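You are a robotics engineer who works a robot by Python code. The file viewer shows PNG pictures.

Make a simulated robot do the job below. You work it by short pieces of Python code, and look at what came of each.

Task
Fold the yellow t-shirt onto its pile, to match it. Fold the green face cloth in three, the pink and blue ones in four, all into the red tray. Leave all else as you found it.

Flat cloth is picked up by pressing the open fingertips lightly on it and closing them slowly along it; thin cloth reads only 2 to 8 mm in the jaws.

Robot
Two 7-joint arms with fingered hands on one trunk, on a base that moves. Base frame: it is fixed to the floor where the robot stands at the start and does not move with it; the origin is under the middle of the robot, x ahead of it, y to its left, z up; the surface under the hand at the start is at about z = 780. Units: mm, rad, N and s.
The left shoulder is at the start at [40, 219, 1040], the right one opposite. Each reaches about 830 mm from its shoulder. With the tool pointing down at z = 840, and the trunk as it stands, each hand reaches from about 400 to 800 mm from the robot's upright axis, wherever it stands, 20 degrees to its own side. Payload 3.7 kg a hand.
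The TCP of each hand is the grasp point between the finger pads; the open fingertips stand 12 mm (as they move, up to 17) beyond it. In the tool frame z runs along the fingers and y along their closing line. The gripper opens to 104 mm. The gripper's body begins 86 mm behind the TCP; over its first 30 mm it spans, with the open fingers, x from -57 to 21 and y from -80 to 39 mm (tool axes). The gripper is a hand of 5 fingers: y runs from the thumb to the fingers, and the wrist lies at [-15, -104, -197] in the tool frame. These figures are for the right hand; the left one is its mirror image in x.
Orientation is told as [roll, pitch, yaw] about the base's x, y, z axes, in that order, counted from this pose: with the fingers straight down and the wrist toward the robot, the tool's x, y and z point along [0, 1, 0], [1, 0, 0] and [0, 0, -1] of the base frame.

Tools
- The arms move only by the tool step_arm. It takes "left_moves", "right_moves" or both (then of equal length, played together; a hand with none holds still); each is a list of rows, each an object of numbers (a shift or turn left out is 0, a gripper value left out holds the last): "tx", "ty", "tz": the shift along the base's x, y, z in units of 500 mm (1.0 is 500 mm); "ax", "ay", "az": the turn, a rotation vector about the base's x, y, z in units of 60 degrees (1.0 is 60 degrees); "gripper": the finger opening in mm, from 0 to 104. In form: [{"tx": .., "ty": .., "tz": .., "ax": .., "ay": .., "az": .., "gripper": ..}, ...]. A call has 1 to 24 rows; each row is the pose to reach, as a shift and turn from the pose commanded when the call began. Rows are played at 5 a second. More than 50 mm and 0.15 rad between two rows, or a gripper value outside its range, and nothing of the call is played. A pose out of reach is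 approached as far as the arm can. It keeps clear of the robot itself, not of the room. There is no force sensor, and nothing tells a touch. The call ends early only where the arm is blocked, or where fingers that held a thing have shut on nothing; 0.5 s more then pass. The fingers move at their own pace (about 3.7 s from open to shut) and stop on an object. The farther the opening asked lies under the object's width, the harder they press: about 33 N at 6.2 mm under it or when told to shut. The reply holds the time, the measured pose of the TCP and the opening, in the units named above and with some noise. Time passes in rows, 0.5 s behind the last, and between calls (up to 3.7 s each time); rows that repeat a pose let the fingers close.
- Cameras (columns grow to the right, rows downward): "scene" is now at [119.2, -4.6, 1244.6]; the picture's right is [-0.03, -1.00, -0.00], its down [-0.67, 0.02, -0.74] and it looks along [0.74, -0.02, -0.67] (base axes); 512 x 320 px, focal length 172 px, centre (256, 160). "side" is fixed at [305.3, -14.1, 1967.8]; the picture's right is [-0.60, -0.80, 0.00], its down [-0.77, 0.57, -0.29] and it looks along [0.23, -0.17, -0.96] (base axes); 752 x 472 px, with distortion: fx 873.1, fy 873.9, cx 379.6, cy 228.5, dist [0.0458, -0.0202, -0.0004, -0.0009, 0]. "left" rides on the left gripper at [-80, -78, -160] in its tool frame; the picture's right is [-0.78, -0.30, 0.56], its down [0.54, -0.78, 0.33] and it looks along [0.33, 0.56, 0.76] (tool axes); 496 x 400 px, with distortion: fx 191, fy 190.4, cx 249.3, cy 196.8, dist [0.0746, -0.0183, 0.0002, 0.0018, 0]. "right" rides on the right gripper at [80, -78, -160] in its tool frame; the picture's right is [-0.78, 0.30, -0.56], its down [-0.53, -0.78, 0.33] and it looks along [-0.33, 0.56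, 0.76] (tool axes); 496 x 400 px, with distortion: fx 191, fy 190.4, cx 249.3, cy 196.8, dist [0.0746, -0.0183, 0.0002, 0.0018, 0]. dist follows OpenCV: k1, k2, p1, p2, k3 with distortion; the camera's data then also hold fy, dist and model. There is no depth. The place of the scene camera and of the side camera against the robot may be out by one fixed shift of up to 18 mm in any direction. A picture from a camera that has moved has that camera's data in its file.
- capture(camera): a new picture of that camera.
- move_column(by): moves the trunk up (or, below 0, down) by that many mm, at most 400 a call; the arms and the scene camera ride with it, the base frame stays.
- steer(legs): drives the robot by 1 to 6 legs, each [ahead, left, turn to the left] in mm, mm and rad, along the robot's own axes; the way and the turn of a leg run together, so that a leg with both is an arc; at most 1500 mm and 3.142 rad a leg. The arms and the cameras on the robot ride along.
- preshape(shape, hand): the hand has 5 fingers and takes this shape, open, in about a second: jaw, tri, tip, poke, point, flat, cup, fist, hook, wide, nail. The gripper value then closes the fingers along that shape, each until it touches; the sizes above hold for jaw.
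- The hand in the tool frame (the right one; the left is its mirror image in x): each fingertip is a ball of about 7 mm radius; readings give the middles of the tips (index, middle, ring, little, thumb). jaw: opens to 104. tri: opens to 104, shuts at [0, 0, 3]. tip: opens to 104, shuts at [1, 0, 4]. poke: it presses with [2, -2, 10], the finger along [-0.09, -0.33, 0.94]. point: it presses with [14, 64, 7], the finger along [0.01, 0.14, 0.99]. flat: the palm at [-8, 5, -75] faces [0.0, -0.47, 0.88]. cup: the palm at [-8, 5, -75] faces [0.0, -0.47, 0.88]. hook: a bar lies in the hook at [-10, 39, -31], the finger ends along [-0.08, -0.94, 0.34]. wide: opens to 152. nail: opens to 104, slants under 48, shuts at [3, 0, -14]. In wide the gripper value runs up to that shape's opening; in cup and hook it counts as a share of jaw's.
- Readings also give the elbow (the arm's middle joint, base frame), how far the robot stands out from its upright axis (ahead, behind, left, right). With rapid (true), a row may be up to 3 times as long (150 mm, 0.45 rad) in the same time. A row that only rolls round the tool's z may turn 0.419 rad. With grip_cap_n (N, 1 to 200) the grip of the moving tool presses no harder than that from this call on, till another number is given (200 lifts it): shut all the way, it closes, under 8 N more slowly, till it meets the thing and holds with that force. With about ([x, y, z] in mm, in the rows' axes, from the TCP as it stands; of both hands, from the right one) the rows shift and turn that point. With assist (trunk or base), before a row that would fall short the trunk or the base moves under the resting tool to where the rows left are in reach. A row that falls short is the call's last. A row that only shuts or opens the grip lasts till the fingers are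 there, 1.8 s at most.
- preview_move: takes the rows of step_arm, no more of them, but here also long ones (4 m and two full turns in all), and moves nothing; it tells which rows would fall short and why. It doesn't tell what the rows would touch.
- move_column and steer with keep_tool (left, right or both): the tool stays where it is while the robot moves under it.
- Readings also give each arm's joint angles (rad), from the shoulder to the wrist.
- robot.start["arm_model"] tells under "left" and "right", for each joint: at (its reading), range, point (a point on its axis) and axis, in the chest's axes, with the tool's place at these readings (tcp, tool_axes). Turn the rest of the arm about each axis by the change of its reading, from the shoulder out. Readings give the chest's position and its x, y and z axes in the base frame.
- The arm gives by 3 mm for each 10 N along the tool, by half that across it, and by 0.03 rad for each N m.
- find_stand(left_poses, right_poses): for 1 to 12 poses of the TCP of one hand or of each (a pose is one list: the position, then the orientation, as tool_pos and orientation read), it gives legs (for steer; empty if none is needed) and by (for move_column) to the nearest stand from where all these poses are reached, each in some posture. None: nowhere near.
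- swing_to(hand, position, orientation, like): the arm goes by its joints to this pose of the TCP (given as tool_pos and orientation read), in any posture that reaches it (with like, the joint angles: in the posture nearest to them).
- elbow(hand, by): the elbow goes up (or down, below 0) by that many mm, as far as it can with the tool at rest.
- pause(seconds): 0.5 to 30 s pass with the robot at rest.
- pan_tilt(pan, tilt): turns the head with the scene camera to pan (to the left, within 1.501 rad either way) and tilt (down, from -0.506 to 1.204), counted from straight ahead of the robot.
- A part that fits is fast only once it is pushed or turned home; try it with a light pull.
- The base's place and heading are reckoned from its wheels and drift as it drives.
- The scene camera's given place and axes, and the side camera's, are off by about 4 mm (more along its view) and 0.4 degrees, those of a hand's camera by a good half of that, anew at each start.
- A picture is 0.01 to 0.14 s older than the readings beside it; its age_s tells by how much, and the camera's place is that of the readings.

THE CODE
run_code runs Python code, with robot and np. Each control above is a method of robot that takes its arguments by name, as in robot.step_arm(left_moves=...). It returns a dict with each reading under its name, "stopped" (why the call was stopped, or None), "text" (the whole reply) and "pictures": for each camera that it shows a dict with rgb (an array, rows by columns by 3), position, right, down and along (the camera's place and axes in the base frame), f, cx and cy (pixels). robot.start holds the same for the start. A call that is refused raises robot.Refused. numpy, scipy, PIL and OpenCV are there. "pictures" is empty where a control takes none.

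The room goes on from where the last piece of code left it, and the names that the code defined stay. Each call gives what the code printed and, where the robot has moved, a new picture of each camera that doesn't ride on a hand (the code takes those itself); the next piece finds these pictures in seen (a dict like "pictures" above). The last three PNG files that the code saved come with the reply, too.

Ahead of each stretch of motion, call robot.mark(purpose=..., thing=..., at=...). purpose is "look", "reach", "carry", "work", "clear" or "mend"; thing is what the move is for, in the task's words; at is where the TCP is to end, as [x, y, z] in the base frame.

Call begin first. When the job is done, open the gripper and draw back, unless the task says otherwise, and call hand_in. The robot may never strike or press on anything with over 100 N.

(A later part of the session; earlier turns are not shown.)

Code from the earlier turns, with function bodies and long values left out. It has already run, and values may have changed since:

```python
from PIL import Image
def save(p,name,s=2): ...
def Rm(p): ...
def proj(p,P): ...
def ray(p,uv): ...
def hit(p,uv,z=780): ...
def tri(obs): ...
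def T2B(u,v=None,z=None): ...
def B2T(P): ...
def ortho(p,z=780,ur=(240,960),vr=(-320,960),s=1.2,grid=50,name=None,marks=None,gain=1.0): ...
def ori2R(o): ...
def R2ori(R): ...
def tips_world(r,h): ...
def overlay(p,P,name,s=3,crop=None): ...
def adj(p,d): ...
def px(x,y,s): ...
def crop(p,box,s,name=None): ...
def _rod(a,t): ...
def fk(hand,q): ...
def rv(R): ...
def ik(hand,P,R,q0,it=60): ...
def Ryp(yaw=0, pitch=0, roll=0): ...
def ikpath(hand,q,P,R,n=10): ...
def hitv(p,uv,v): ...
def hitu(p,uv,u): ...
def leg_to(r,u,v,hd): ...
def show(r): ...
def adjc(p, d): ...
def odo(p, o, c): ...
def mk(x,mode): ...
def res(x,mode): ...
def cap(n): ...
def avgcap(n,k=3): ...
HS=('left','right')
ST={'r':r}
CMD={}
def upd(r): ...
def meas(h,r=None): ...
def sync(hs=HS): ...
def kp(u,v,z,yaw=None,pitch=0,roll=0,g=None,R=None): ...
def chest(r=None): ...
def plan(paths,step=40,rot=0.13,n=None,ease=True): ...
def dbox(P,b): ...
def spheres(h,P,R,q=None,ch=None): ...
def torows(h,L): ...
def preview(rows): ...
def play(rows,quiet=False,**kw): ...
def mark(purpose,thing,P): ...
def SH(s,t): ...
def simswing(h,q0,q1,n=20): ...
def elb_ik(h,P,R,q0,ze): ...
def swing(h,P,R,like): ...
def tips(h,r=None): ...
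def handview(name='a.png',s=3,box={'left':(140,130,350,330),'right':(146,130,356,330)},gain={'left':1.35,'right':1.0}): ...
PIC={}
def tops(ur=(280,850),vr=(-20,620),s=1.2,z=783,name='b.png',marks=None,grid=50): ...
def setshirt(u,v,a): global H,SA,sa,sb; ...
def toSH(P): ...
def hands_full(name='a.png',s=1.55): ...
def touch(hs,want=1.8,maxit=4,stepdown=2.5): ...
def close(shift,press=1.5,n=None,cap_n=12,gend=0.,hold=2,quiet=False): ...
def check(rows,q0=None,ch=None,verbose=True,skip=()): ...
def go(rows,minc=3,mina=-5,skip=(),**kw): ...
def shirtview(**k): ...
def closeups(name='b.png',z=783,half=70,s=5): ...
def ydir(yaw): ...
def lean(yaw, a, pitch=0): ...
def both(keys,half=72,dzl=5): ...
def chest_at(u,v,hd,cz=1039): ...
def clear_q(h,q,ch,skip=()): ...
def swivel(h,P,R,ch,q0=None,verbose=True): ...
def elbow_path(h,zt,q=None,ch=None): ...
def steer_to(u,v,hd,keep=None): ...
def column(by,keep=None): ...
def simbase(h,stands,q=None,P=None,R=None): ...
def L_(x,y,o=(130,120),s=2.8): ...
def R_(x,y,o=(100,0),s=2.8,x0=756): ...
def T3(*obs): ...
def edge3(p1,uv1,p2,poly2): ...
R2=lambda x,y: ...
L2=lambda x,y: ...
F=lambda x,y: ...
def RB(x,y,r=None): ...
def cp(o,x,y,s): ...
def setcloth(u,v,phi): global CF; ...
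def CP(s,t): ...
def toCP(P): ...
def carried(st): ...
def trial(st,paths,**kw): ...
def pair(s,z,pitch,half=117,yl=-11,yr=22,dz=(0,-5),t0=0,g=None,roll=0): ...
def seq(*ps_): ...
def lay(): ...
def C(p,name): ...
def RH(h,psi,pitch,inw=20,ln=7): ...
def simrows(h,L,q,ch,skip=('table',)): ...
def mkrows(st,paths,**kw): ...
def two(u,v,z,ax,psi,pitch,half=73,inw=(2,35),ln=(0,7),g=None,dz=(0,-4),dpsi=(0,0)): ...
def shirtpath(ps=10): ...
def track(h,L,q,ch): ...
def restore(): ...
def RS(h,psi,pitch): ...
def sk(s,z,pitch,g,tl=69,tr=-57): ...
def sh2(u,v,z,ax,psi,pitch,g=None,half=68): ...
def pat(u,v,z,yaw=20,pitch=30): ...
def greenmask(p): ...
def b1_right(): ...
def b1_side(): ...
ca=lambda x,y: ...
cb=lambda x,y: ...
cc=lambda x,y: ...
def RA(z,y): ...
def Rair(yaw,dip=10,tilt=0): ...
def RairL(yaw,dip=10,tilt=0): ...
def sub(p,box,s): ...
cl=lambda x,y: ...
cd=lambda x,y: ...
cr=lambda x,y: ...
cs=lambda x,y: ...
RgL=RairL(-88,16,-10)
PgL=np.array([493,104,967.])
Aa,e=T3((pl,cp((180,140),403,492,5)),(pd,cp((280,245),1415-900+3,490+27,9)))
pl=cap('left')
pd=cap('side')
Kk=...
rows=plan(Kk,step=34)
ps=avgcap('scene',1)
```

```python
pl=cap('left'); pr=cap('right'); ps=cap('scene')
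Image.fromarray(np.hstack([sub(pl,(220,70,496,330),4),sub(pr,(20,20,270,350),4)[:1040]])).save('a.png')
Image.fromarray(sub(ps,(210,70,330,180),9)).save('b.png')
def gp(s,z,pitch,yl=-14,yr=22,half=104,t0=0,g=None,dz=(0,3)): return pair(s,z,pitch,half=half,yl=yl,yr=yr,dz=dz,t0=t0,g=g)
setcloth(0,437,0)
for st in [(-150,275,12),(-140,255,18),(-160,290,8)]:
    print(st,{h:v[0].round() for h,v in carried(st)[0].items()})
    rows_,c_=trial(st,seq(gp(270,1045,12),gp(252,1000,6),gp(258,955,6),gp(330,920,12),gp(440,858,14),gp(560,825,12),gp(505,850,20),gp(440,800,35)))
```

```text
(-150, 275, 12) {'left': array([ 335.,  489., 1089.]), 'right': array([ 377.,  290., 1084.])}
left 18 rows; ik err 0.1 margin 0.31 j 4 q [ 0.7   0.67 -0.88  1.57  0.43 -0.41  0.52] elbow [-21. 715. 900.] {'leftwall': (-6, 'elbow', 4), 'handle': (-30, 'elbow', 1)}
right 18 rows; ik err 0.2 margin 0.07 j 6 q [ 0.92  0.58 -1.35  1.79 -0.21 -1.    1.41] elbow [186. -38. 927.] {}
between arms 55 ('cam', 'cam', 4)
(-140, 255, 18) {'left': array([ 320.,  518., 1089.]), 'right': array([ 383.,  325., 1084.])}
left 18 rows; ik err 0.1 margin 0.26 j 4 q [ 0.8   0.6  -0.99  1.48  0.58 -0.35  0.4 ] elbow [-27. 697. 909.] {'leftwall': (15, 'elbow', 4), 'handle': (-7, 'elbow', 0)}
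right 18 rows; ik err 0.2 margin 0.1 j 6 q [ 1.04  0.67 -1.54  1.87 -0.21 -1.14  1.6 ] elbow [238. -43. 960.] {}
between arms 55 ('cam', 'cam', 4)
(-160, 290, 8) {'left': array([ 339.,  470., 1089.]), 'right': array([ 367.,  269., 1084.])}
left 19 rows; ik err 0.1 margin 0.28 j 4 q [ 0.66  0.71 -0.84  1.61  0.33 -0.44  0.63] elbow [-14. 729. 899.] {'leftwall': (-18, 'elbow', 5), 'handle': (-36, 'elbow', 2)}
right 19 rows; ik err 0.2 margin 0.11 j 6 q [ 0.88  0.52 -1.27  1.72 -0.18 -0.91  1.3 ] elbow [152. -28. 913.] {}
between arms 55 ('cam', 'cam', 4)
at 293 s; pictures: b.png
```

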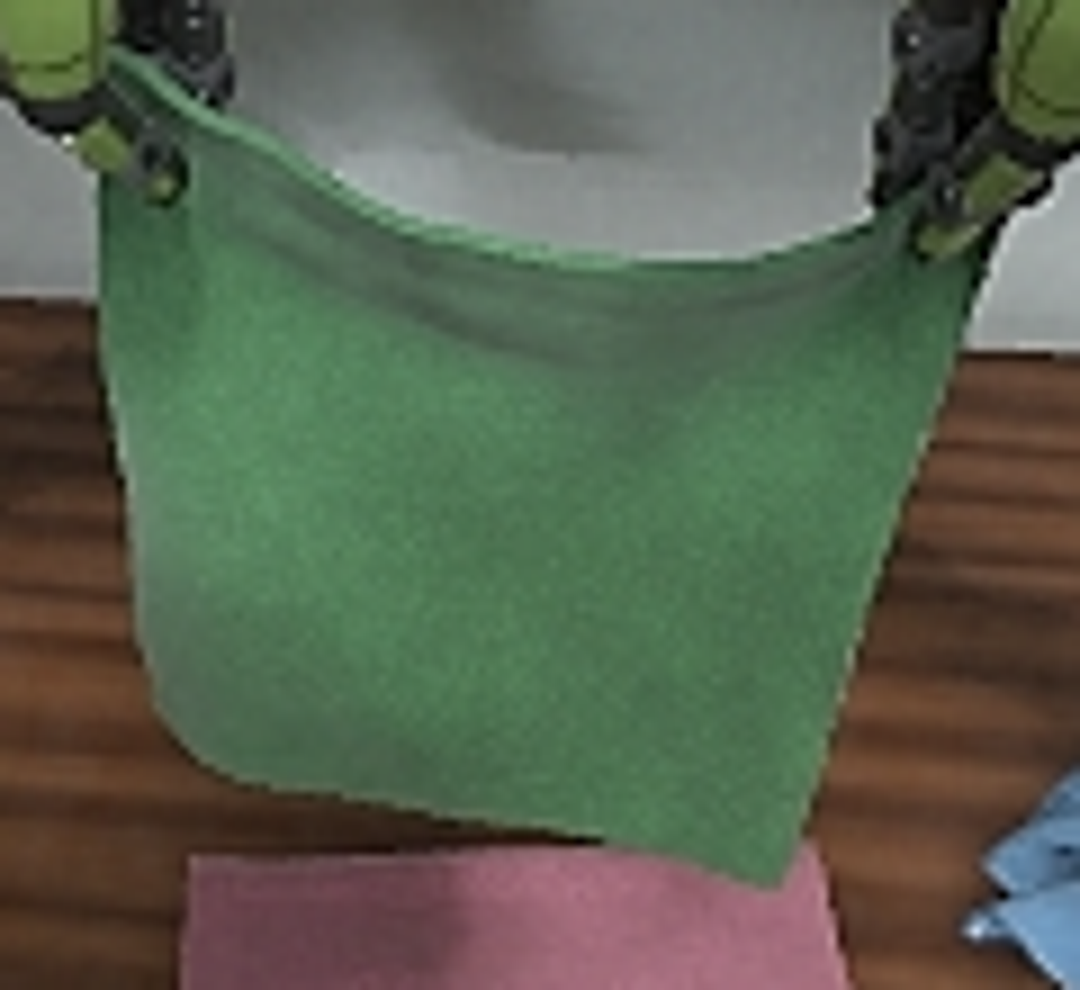

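```python
GP=seq(gp(270,1045,12),gp(252,1000,6),gp(258,955,6),gp(330,920,12),gp(440,858,14),gp(560,825,12),gp(505,850,20),gp(440,800,35))
for st in [(-150,230,18),(-160,215,15),(-150,200,20),(-170,230,14),(-150,240,22)]:
    rows_,ch=mkrows(st,GP)
    for zt in (None,980,920):
        q0=np.array(ST['r']['left_joint angles'])
        if zt: q0,o=elbow_path('left',zt)
        print(st,'L',zt,clear_q('left',q0,ch),simrows('left',rows_['left'],q0,ch)[1:])
    print('      R',simrows('right',rows_['right'],np.array(ST['r']['right_joint angles']),ch,skip=())[1:])
```

```text
(-150, 230, 18) L None (23, 'handle', 'elbow') ((16, 'handle', 'elbow', 0), 12, 0.14)
(-150, 230, 18) L 980 (78, 'handle', 'elbow') ((50, 'handle', 'elbow', 2), 12, 0.14)
(-150, 230, 18) L 920 (154, 'handle', 'elbow') ((97, 'handle', 'elbow', 3), 12, 0.03)
      R ((44, 'table', 'knuckles', 17), 0, 0.12)
(-160, 215, 15) L None (44, 'handle', 'elbow') ((27, 'handle', 'elbow', 1), 20, 0.39)
(-160, 215, 15) L 980 (104, 'handle', 'elbow') ((59, 'handle', 'elbow', 2), 20, 0.21)
(-160, 215, 15) L 920 (181, 'handle', 'elbow') ((104, 'handle', 'elbow', 3), 20, 0.03)
      R ((44, 'table', 'knuckles', 18), 0, 0.03)
(-150, 200, 20) L None (49, 'handle', 'elbow') ((45, 'handle', 'elbow', 0), 25, 0.1)
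(-150, 200, 20) L 980 (101, 'handle', 'elbow') ((73, 'handle', 'elbow', 2), 25, 0.1)
(-150, 200, 20) L 920 (175, 'handle', 'elbow') ((122, 'handle', 'forearm', 3), 25, 0.03)
      R ((44, 'table', 'knuckles', 17), 0, 0.12)
(-170, 230, 14) L None (33, 'handle', 'elbow') ((18, 'handle', 'elbow', 0), 18, 0.24)
(-170, 230, 14) L 980 (93, 'handle', 'elbow') ((51, 'handle', 'elbow', 2), 18, 0.2)
(-170, 230, 14) L 920 (170, 'handle', 'elbow') ((97, 'handle', 'elbow', 3), 18, 0.03)
      R ((44, 'table', 'knuckles', 18), 0, 0.06)
(-150, 240, 22) L None (20, 'handle', 'elbow') ((20, 'handle', 'elbow', 0), 27, 0.1)
(-150, 240, 22) L 980 (55, 'handle', 'elbow') ((48, 'handle', 'elbow', 1), 27, 0.1)
(-150, 240, 22) L 920 (129, 'handle', 'elbow') ((104, 'handle', 'elbow', 3), 27, 0.03)
      R ((44, 'table', 'knuckles', 17), 0, 0.1)
at 293 s; pictures: none, as the robot has not moved
```

```python
def gp(s,z,pitch,ds=0,yl=-8,yr=24,half=104,t0=0,g=None,dz=(-2,2)):
    return {'left':kp(*CP(s-ds,t0+half),z+dz[0],CF[1]+yl,pitch,g=g),'right':kp(*CP(s+ds,t0-half),z+dz[1],CF[1]+yr,pitch,g=g)}
GP=seq(gp(272,1050,12),gp(254,1000,8,yr=30),gp(258,950,8,yr=30),gp(330,912,14,2),gp(435,852,18,5),gp(535,822,22,6))
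st=(-140,215,18); rows_,c_=trial(st,GP)
assert c_['clear']>15
mark('carry','green face cloth',(350,385,1085))
steer_to(*st)
rows=plan(GP,step=[40,30,25,30,30,28]); check(rows); preview(rows)
```

```text
left 15 rows; ik err 0.2 margin 0.38 j 4 q [ 1.11  0.33 -1.01  0.93  0.97 -0.58  0.01] elbow [ 70. 606. 964.] {'handle': (24, 'elbow', 1)}
right 15 rows; ik err 0.1 margin 0.04 j 6 q [ 1.19  0.47 -1.37  1.37  0.35 -0.88  1.13] elbow [265. -15. 987.] {}
between arms 59 ('cam', 'cam', 8)
t 295.4 stopped None base [-140.1  211.9] 18.58 chest z 1089.5
  left [ 315.   484.6 1088.5] ypr [ 2.6 21.9 -0.2] open 5.7 elbow [  13.  695. 1067.] q [ 1.43  0.67 -0.87  2.06  0.89 -1.55  0.85]
  right [ 379.3  293.4 1084.3] ypr [38.4 21.9  0. ] open 0.0 elbow [ 271.  -68. 1065.] q [ 1.43  0.65 -0.88  2.04  0.91 -1.5   0.81]
left 19 rows; ik err 0.1 margin 0.39 j 4 q [ 1.12  0.31 -1.01  0.9   0.98 -0.57  0.  ] elbow [ 70. 604. 965.] {'handle': (24, 'elbow', 0)}
right 19 rows; ik err 0.1 margin 0.14 j 6 q [ 1.28  0.49 -1.5   1.38  0.38 -0.85  1.23] elbow [ 271.  -15. 1008.] {}
between arms 58 ('cam', 'cam', 2)
PREVIEW: every row is in reach
at 296 s; pictures: scene, side
```

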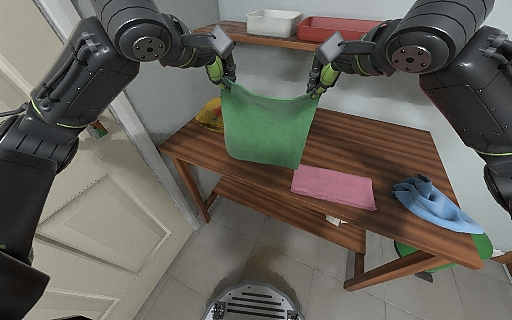

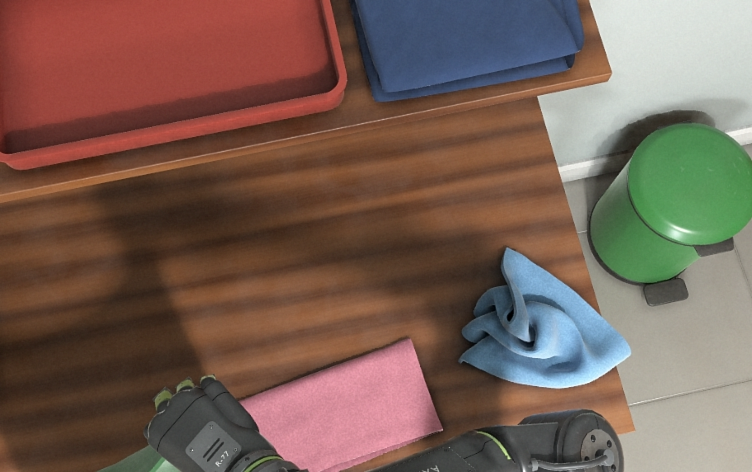

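```python
GP=seq(gp(266,1052,12,16),gp(250,1000,8,16,yr=30),gp(254,948,8,12,yr=30),gp(330,912,14,4),gp(435,852,18,5),gp(535,822,22,6))
rows=plan(GP,step=[34,28,25,28,28,26])
mark('carry','green face cloth',(535,437,822))
r=go(rows)
tops((260,620),(260,620),2.2,783,name='b.png')
hands_full()
```

```text
left 19 rows; ik err 0.1 margin 0.33 j 4 q [ 1.12  0.31 -1.    0.9   0.98 -0.58 -0.  ] elbow [ 70. 604. 964.] {'leftwall': (39, 'elbow', 5), 'handle': (24, 'elbow', 0)}
right 19 rows; ik err 0.1 margin 0.04 j 6 q [ 1.16  0.48 -1.31  1.38  0.34 -0.89  1.09] elbow [262. -14. 979.] {}
between arms 59 ('cam', 'cam', 2)
t 300.7 stopped None base [-140.1  211.9] 18.58 chest z 1089.8
  left [529.7 540.4 819.5] ypr [-7.8 22.1 -0. ] open 4.9 elbow [ 67. 604. 964.] q [ 1.11  0.32 -0.99  0.93  0.96 -0.58  0.02]
  right [541.9 332.2 823.4] ypr [24.  22.1 -0.1] open 0.0 elbow [ 273.  -17. 1013.] q [ 1.3   0.5  -1.53  1.39  0.38 -0.86  1.25]
  dev {'left': ([0.7, -0.6, -0.5], [-0.0, -0.1, 0.2]), 'right': ([0.9, -0.8, -0.6], [-0.0, -0.1, -0.0])}
at 301 s; pictures: scene, side, b.png, a.png
```

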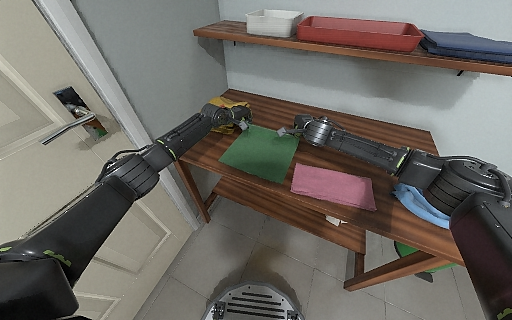

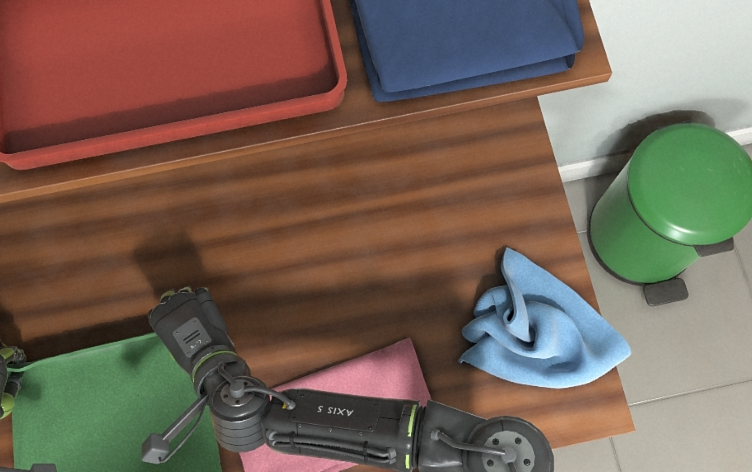

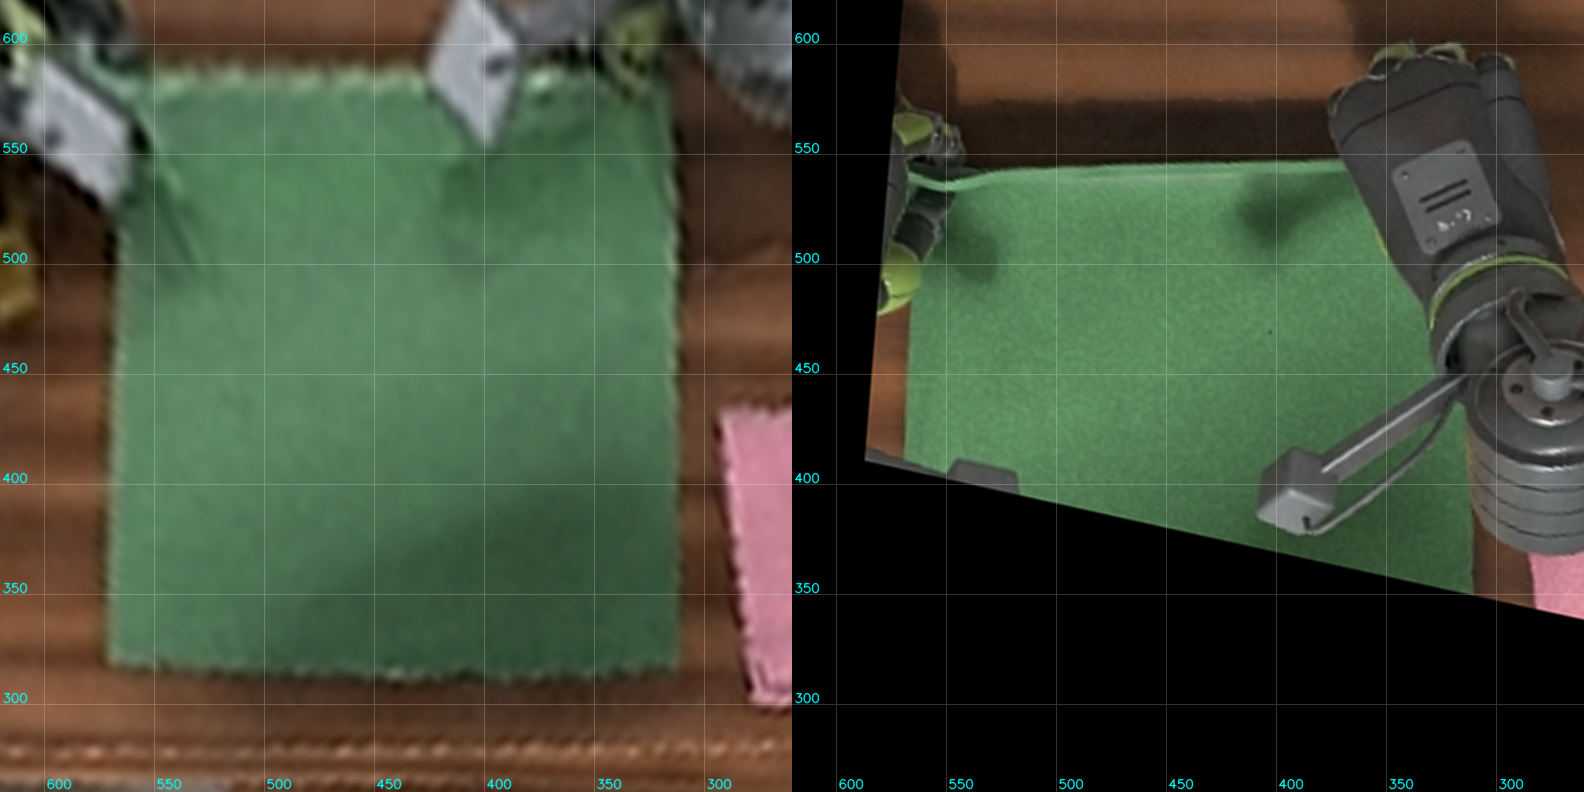

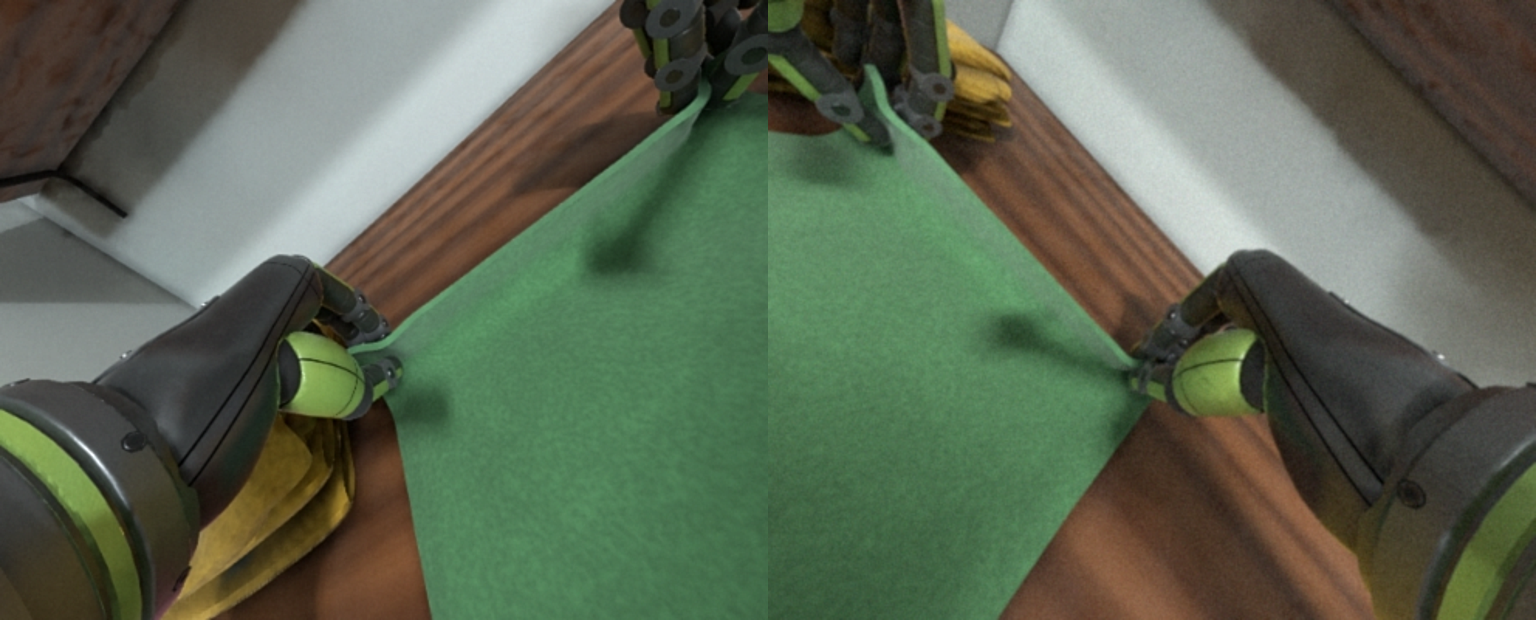

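```python
def gq(s,z,pitch,ds=-6,g=None): return gp(s,z,pitch,ds,yl=-8,yr=22,g=g,dz=(4,-3),t0=0)
rows=plan(seq(gp(508,848,20,3),gq(474,858,24,0),gq(444,838,30,-4),gq(424,815,35)),step=20)
mark('work','green face cloth',(424,437,815))
r=go(rows)
tops((280,560),(280,600),2.4,786,name='b.png')
handview()
```

```text
left 8 rows; ik err 0.0 margin 0.75 j 2 q [ 0.74  0.62 -0.85  1.56  0.51 -0.46  0.43] elbow [-47. 663. 901.] {}
right 8 rows; ik err 0.0 margin 0.63 j 4 q [ 1.11  0.57 -1.61  1.88 -0.18 -1.27  1.63] elbow [253. -44. 966.] {}
between arms 65 ('cam', 'cam', 3)
t 302.9 stopped None base [-140.1  211.9] 18.58 chest z 1089.9
  left [430.  540.8 818.4] ypr [-7.7 34.8 -0.2] open 4.9 elbow [-49. 658. 899.] q [ 0.72  0.62 -0.83  1.56  0.52 -0.47  0.41]
  right [418.7 332.2 811.3] ypr [22.  35.2 -0.1] open 0.0 elbow [251. -45. 965.] q [ 1.11  0.56 -1.61  1.88 -0.19 -1.26  1.63]
  dev {'left': ([0.0, -0.2, -0.6], [-0.2, 0.2, 0.2]), 'right': ([0.7, -0.8, -0.7], [-0.0, -0.2, -0.0])}
at 303 s; pictures: scene, side, b.png, a.png
```

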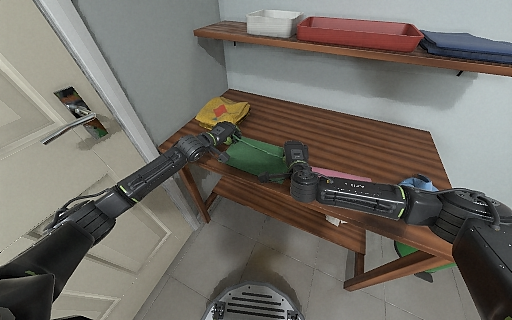

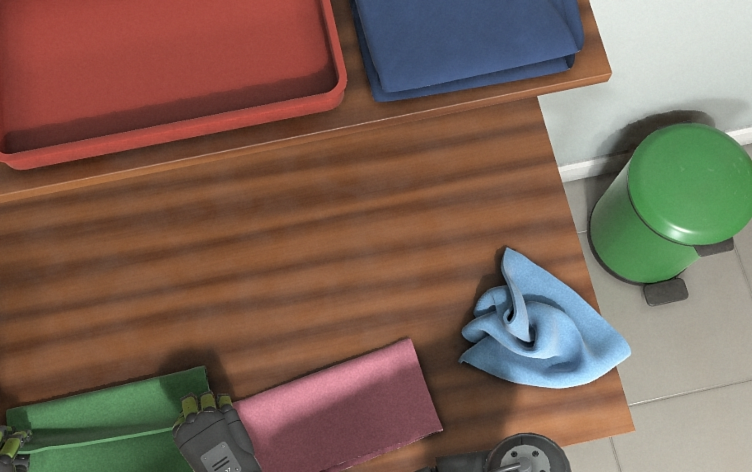

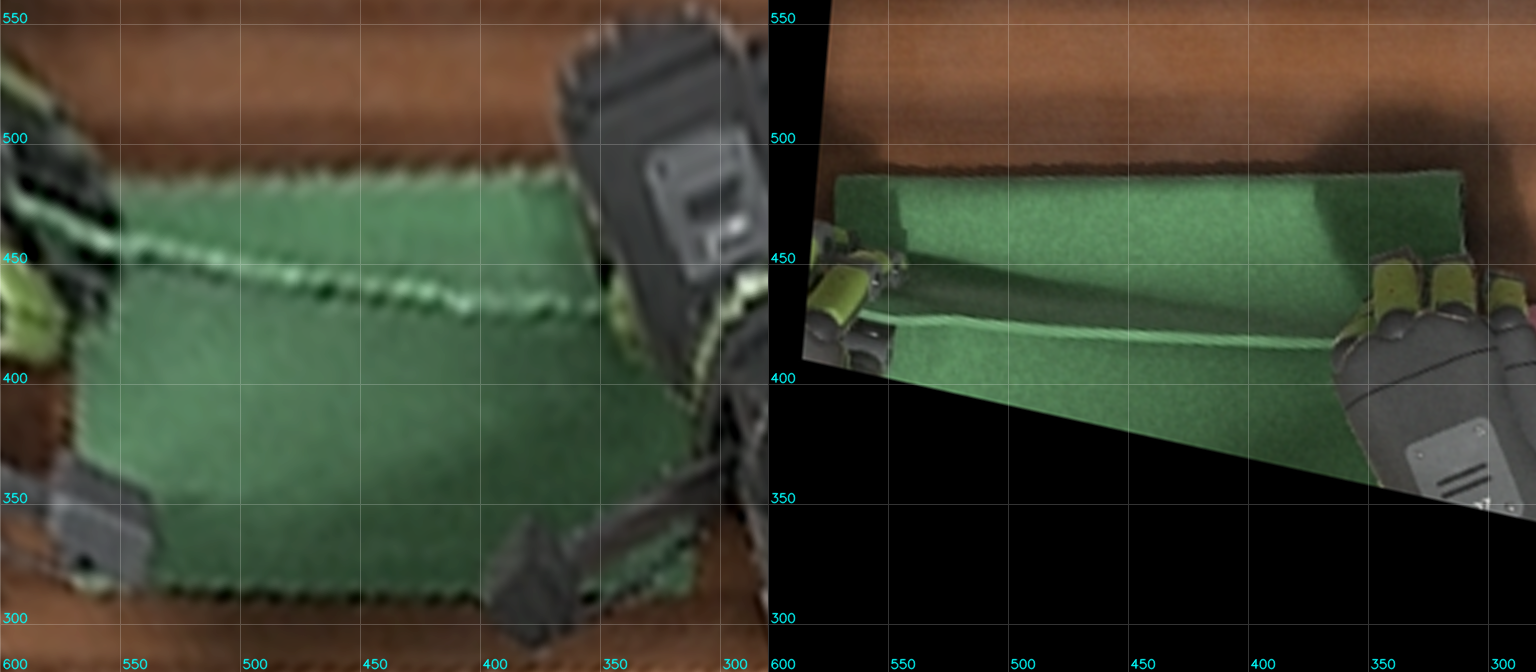

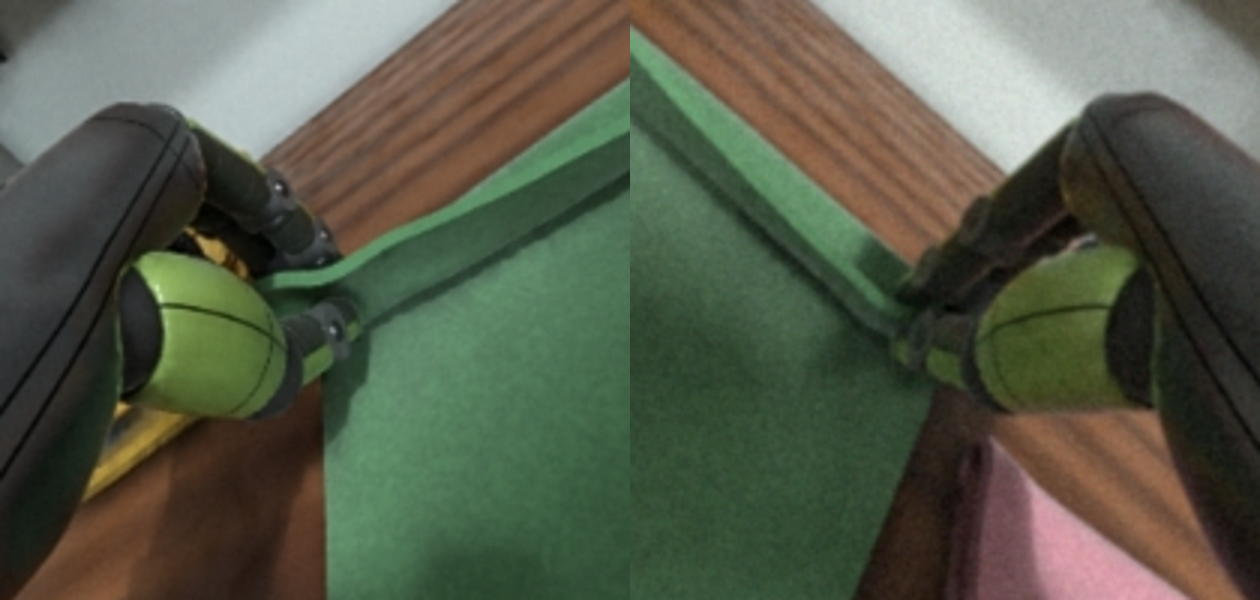

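```python
def gq(s,z,pitch,ds=-6,g=None,dz=(4,-3)): return gp(s,z,pitch,ds,yl=-8,yr=22,g=g,dz=dz,t0=0)
rows=plan(seq(gq(465,842,28,-2,dz=(0,2)),gq(503,838,22,3,dz=(-2,2)),gq(485,828,26,0,dz=(0,0)),gq(455,818,32,-4),gq(430,810,36)),step=[20,16,14,14,14])
mark('mend','green face cloth',(430,437,810))
r=go(rows)
tops((280,560),(280,600),2.4,786,name='b.png')
handview()
```

```text
left 12 rows; ik err 0.0 margin 0.84 j 2 q [ 0.73  0.6  -0.84  1.52  0.5  -0.43  0.41] elbow [-44. 657. 896.] {}
right 12 rows; ik err 0.0 margin 0.66 j 4 q [ 1.09  0.57 -1.6   1.85 -0.22 -1.24  1.64] elbow [250. -44. 961.] {}
between arms 64 ('cam', 'cam', 5)
t 306.5 stopped None base [-140.1  211.9] 18.58 chest z 1088.5
  left [436.8 540.3 814.6] ypr [-8.1 35.7  0.2] open 4.9 elbow [-45. 655. 896.] q [ 0.73  0.6  -0.83  1.52  0.51 -0.44  0.4 ]
  right [424.3 332.5 806.7] ypr [22.1 36.2 -0.1] open 0.0 elbow [249. -46. 958.] q [ 1.08  0.56 -1.59  1.86 -0.22 -1.24  1.63]
  dev {'left': ([0.8, -0.7, 0.6], [0.2, 0.3, -0.0]), 'right': ([0.3, -0.5, -0.3], [-0.0, -0.2, 0.0])}
at 307 s; pictures: scene, side, b.png, a.png
```

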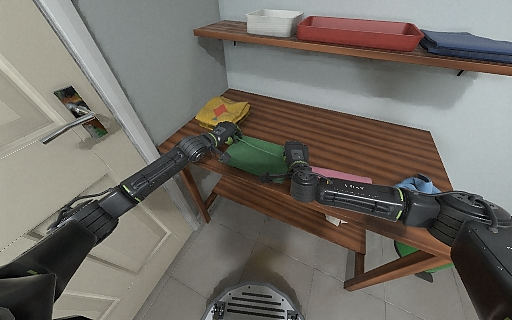

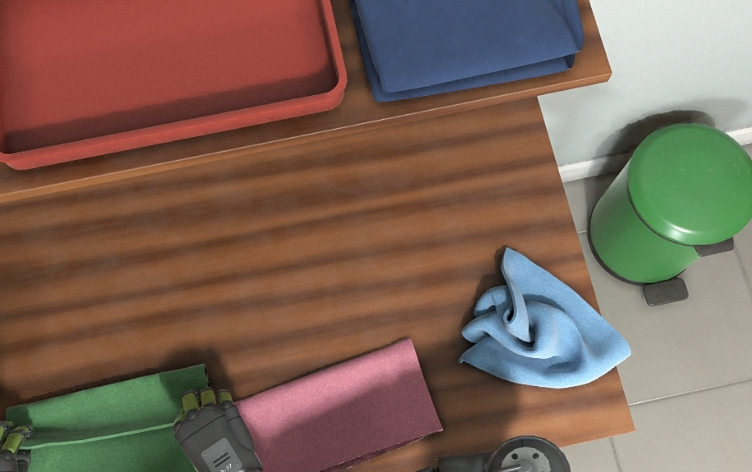

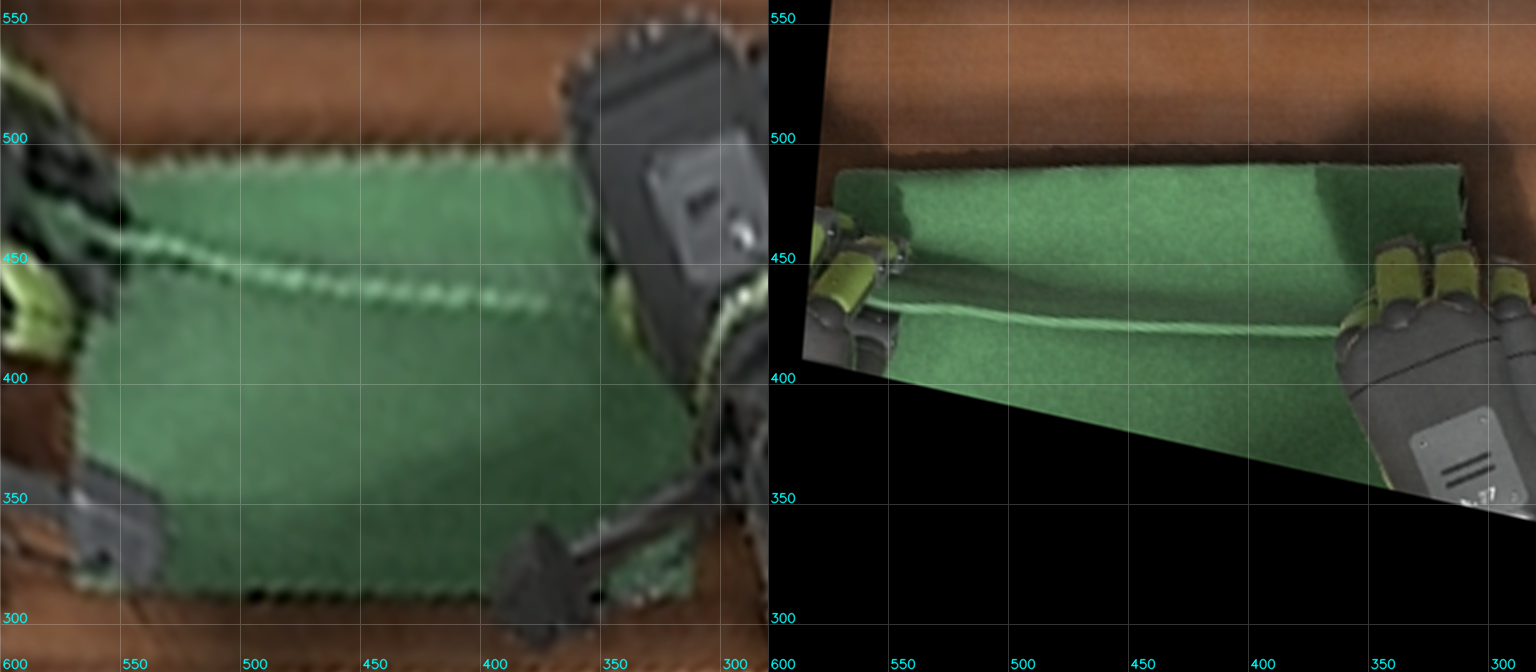

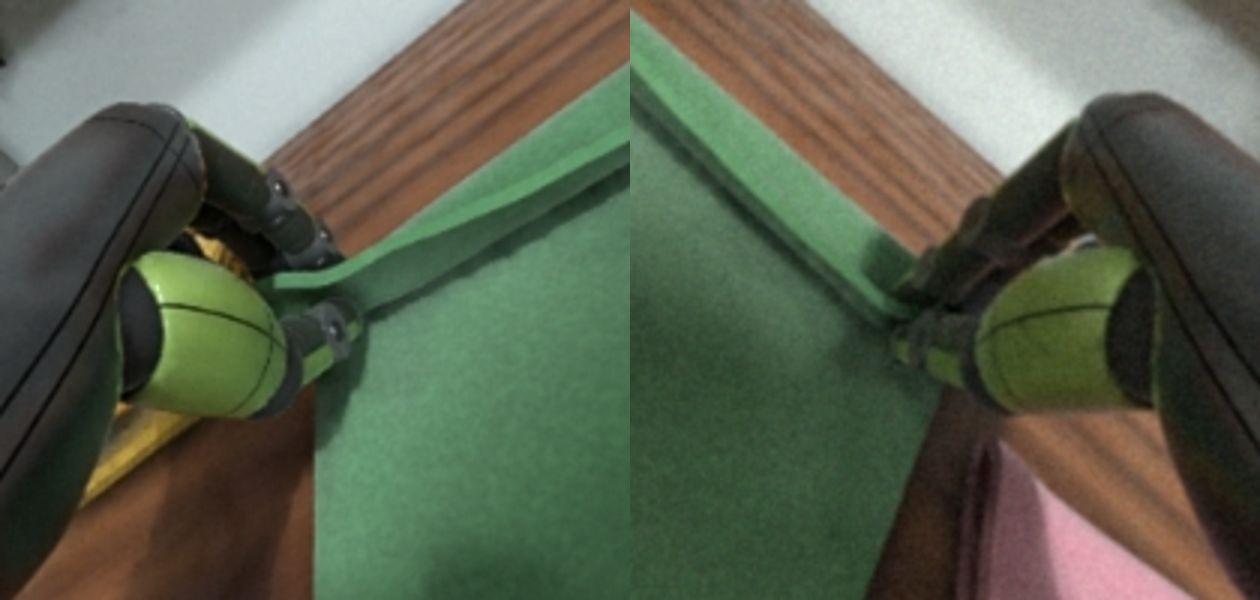

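```python
rel=[gq(429,812,37,g=12),gq(427,815,37,g=18),gq(424,818,37,g=23),gq(419,822,36,g=27),gq(411,829,34,g=29)]
rows={h:[p[h] for p in rel] for h in HS}
mark('clear','green face cloth',(330,437,870))
play(rows,quiet=True)
rows=plan({'left':[kp(380,543,860,-8,20,g=30),kp(335,548,862,-6,5,g=30)],'right':[kp(372,331,852,22,20,g=30),kp(330,330,855,24,5,g=30)]},step=30)
r=go(rows)
tops((280,560),(280,600),2.4,786,name='b.png')
hands_full()
```

```text
left 4 rows; ik err 0.0 margin 0.72 j 4 q [ 1.02  0.76 -0.95  1.79  0.92 -1.19  0.44] elbow [-37. 703. 973.] {}
right 4 rows; ik err 0.1 margin 0.47 j 6 q [ 1.27  0.51 -1.4   2.02  0.62 -1.54  1.34] elbow [ 271.  -21. 1008.] {}
between arms 55 ('cam', 'cam', 3)
t 309.5 stopped None base [-140.1  211.9] 18.58 chest z 1090.3
  left [334.5 547.9 862.2] ypr [-5.9  5.2  0.1] open 29.6 elbow [-40. 701. 973.] q [ 1.    0.76 -0.93  1.8   0.91 -1.19  0.44]
  right [330.4 330.  854.6] ypr [24.   5.2 -0.1] open 30.8 elbow [ 272.  -22. 1011.] q [ 1.28  0.51 -1.41  2.02  0.62 -1.54  1.35]
  dev {'left': ([-0.5, -0.1, 0.2], [0.1, -0.2, 0.1]), 'right': ([0.4, -0.0, -0.4], [-0.0, -0.2, -0.0])}
at 310 s; pictures: scene, side, b.png, a.png
```

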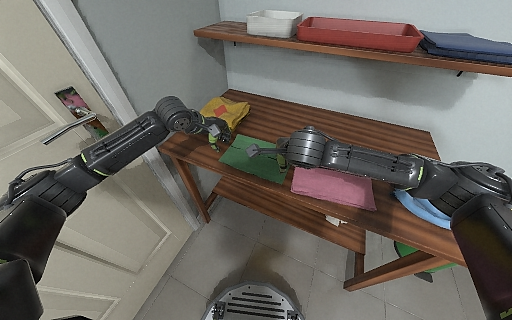

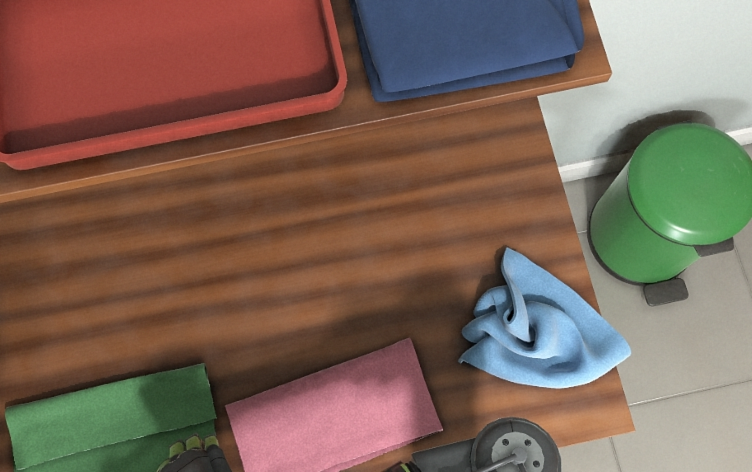

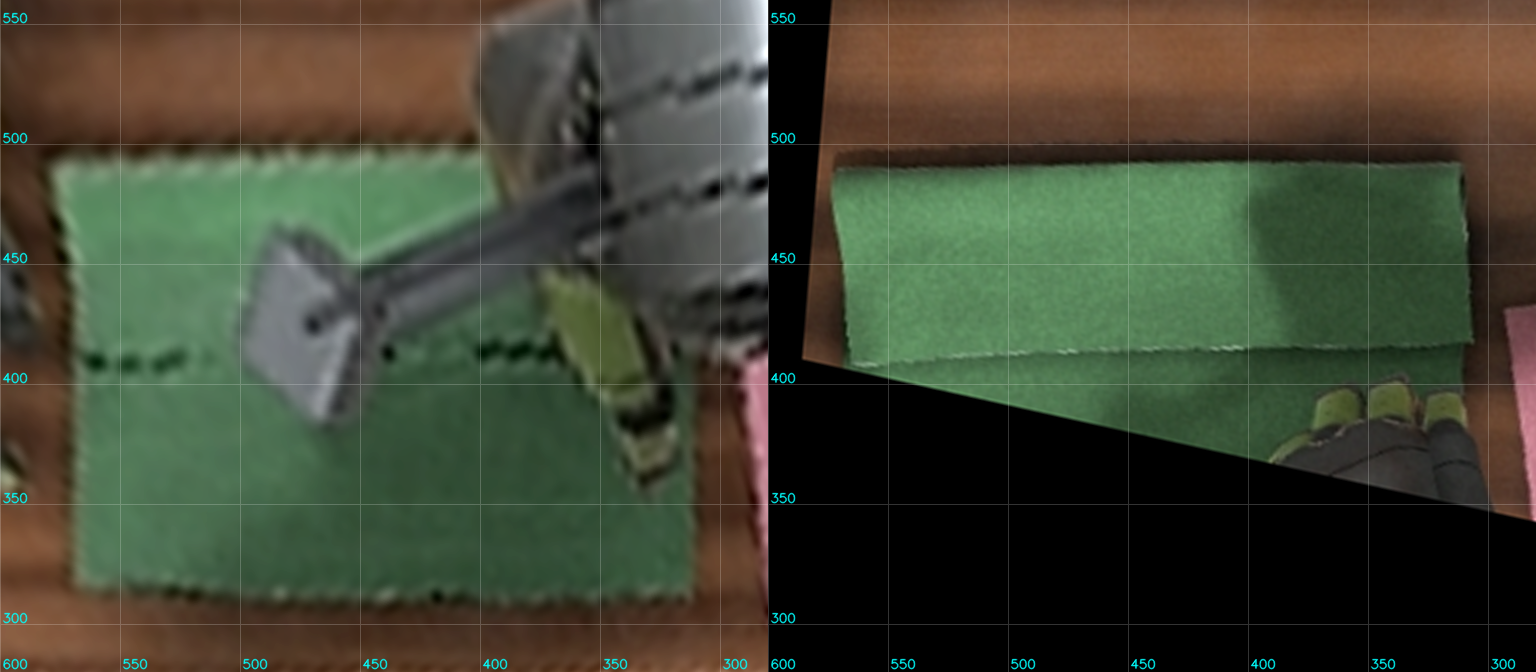

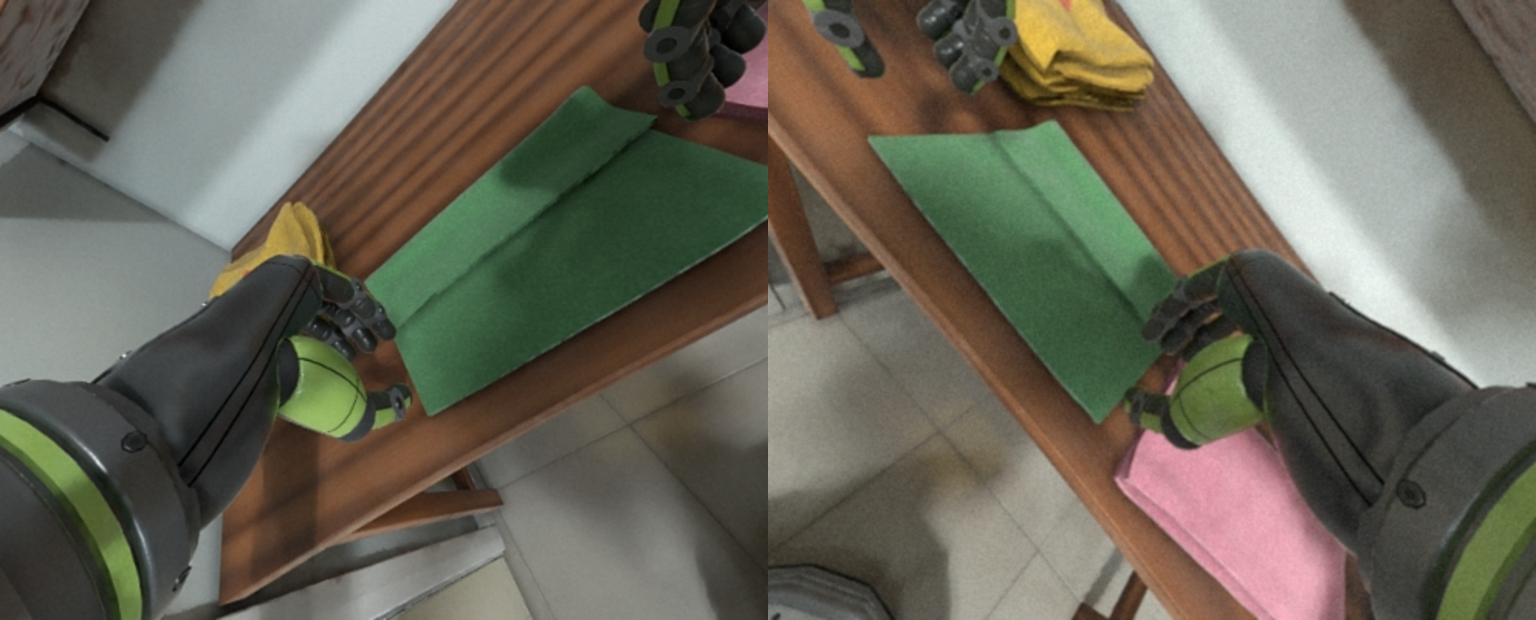

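```python
pl,pr=PIC['left'],PIC['right']
print('left: NL',B2T(hit(pl,px(428,415,1.55),783)).round(1),'edge',B2T(hit(pl,px(500,378,1.55),783)).round(1),'flap edge',B2T(hit(pl,px(400,326,1.55),787)).round(1),'crease',B2T(hit(pl,px(400,248,1.55),797)).round(1))
print('right: NR',B2T(hit(pr,px(1098-768.8,424,1.55),783)).round(1),'edge',B2T(hit(pr,px(1050-768.8,371,1.55),783)).round(1),'flap edge',B2T(hit(pr,px(1138-768.8,317,1.55),787)).round(1),'crease',B2T(hit(pr,px(1172-768.8,270,1.55),797)).round(1))
def g2(s,z,pitch,g=None,yl=-6,yr=22): return {'left':kp(s,547,z+4,yl,pitch,g=g),'right':kp(s,331,z-3,yr,pitch,g=g)}
for pt in (-10,-20):
    rows=plan(seq(g2(330,795,3),g2(365,835,0),g2(410,850,-5),g2(465,812,pt),g2(490,815,pt))); check(rows)
for st in ((-70,240,15),(-60,235,18)):
    print(st); trial(st,seq(g2(330,795,3),g2(365,835,0),g2(410,850,-8),g2(465,812,-25),g2(490,815,-25)))
```

```text
left: NL [322.4 569.5 783. ] edge [317.1 504.7 783. ] flap edge [408.8 556.3 787. ] crease [486.8 513.2 797. ]
right: NR [310.9 311.1 783. ] edge [307.6 365.1 783. ] flap edge [404.9 354.  787. ] crease [479.4 370.6 797. ]
left 8 rows; ik err 0.4 margin 0.1 j 4 q [ 1.44 -0.05 -0.99  0.13  1.1  -1.06 -0.3 ] elbow [ 137.  507. 1060.] {}
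right 8 rows; ik err 0.0 margin 0.53 j 6 q [ 1.34  0.32 -1.36  1.1   0.99 -1.23  0.75] elbow [ 277.   42. 1024.] {}
between arms 28 ('cam', 'cam', 7)
left 9 rows; ik err 29.5 margin 0.18 j 4 q [ 1.47 -0.03 -1.34  0.21  1.37 -1.17 -0.2 ] elbow [ 136.  513. 1061.] {}
right 9 rows; ik err 0.1 margin 0.53 j 6 q [ 1.38  0.19 -1.34  0.81  1.14 -1.33  0.55] elbow [ 274.   84. 1036.] {}
between arms 14 ('cam', 'cam', 8)
(-70, 240, 15)
left 14 rows; ik err 0.1 margin 0.42 j 4 q [ 1.31  0.25 -1.07  0.8   1.07 -1.47  0.09] elbow [ 190.  601. 1018.] {'leftwall': (35, 'elbow', 3), 'handle': (-2, 'elbow', 6)}
right 14 rows; ik err 0.1 margin 0.37 j 4 q [ 1.34  0.25 -1.34  1.13  1.16 -1.47  0.72] elbow [ 336.   60. 1024.] {}
between arms 8 ('cam', 'cam', 12)
(-60, 235, 18)
left 14 rows; ik err 0.1 margin 0.43 j 4 q [ 1.32  0.2  -1.09  0.77  1.07 -1.47  0.06] elbow [ 189.  595. 1021.] {'handle': (6, 'elbow', 6)}
right 14 rows; ik err 0.1 margin 0.32 j 4 q [ 1.32  0.34 -1.32  1.25  1.14 -1.5   0.8 ] elbow [ 356.   49. 1020.] {}
between arms 8 ('cam', 'cam', 12)
at 310 s; pictures: none, as the robot has not moved
```

```python
rows=plan({'left':[kp(332,549,815,-6,4,g=26),kp(332,549,795.5,-6,4,g=26)],'right':[kp(321,332,810,22,4,g=26),kp(320,332,790,22,4,g=26)]},step=[22,10])
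mark('reach','green face cloth',(326,440,793))
r=go(rows); touch(['left','right']); closeups()
```

```text
left 5 rows; ik err 0.1 margin 0.73 j 4 q [ 0.9   0.75 -0.98  1.74  0.83 -1.07  0.43] elbow [-49. 695. 947.] {}
right 5 rows; ik err 0.2 margin 0.48 j 6 q [ 1.17  0.49 -1.5   1.97  0.49 -1.48  1.43] elbow [262. -16. 978.] {'table': (39, 'knuckles', 4)}
between arms 49 ('cam', 'cam', 2)
t 311.0 stopped None base [-140.1  211.9] 18.58 chest z 1090.4
  left [332.  548.1 798.6] ypr [-5.9  4.1 -0.2] open 28.1 elbow [-50. 692. 948.] q [ 0.89  0.75 -0.96  1.74  0.84 -1.08  0.43]
  right [320.  332.4 791.9] ypr [22.2  4.1 -0.1] open 25.5 elbow [260. -16. 976.] q [ 1.16  0.48 -1.48  1.97  0.48 -1.5   1.41]
  dev {'left': ([-0.0, -0.9, 3.1], [-0.2, -0.0, 0.1]), 'right': ([0.0, 0.4, 1.9], [-0.1, -0.1, 0.2])}
touch {'left': (np.float64(3.1), [796.1, 796.7, 799.6, 812.4, 793.9]), 'right': (np.float64(1.9), [789.2, 789.7, 793.8, 805.4, 787.5])}
at 311 s; pictures: scene, side, b.png
```

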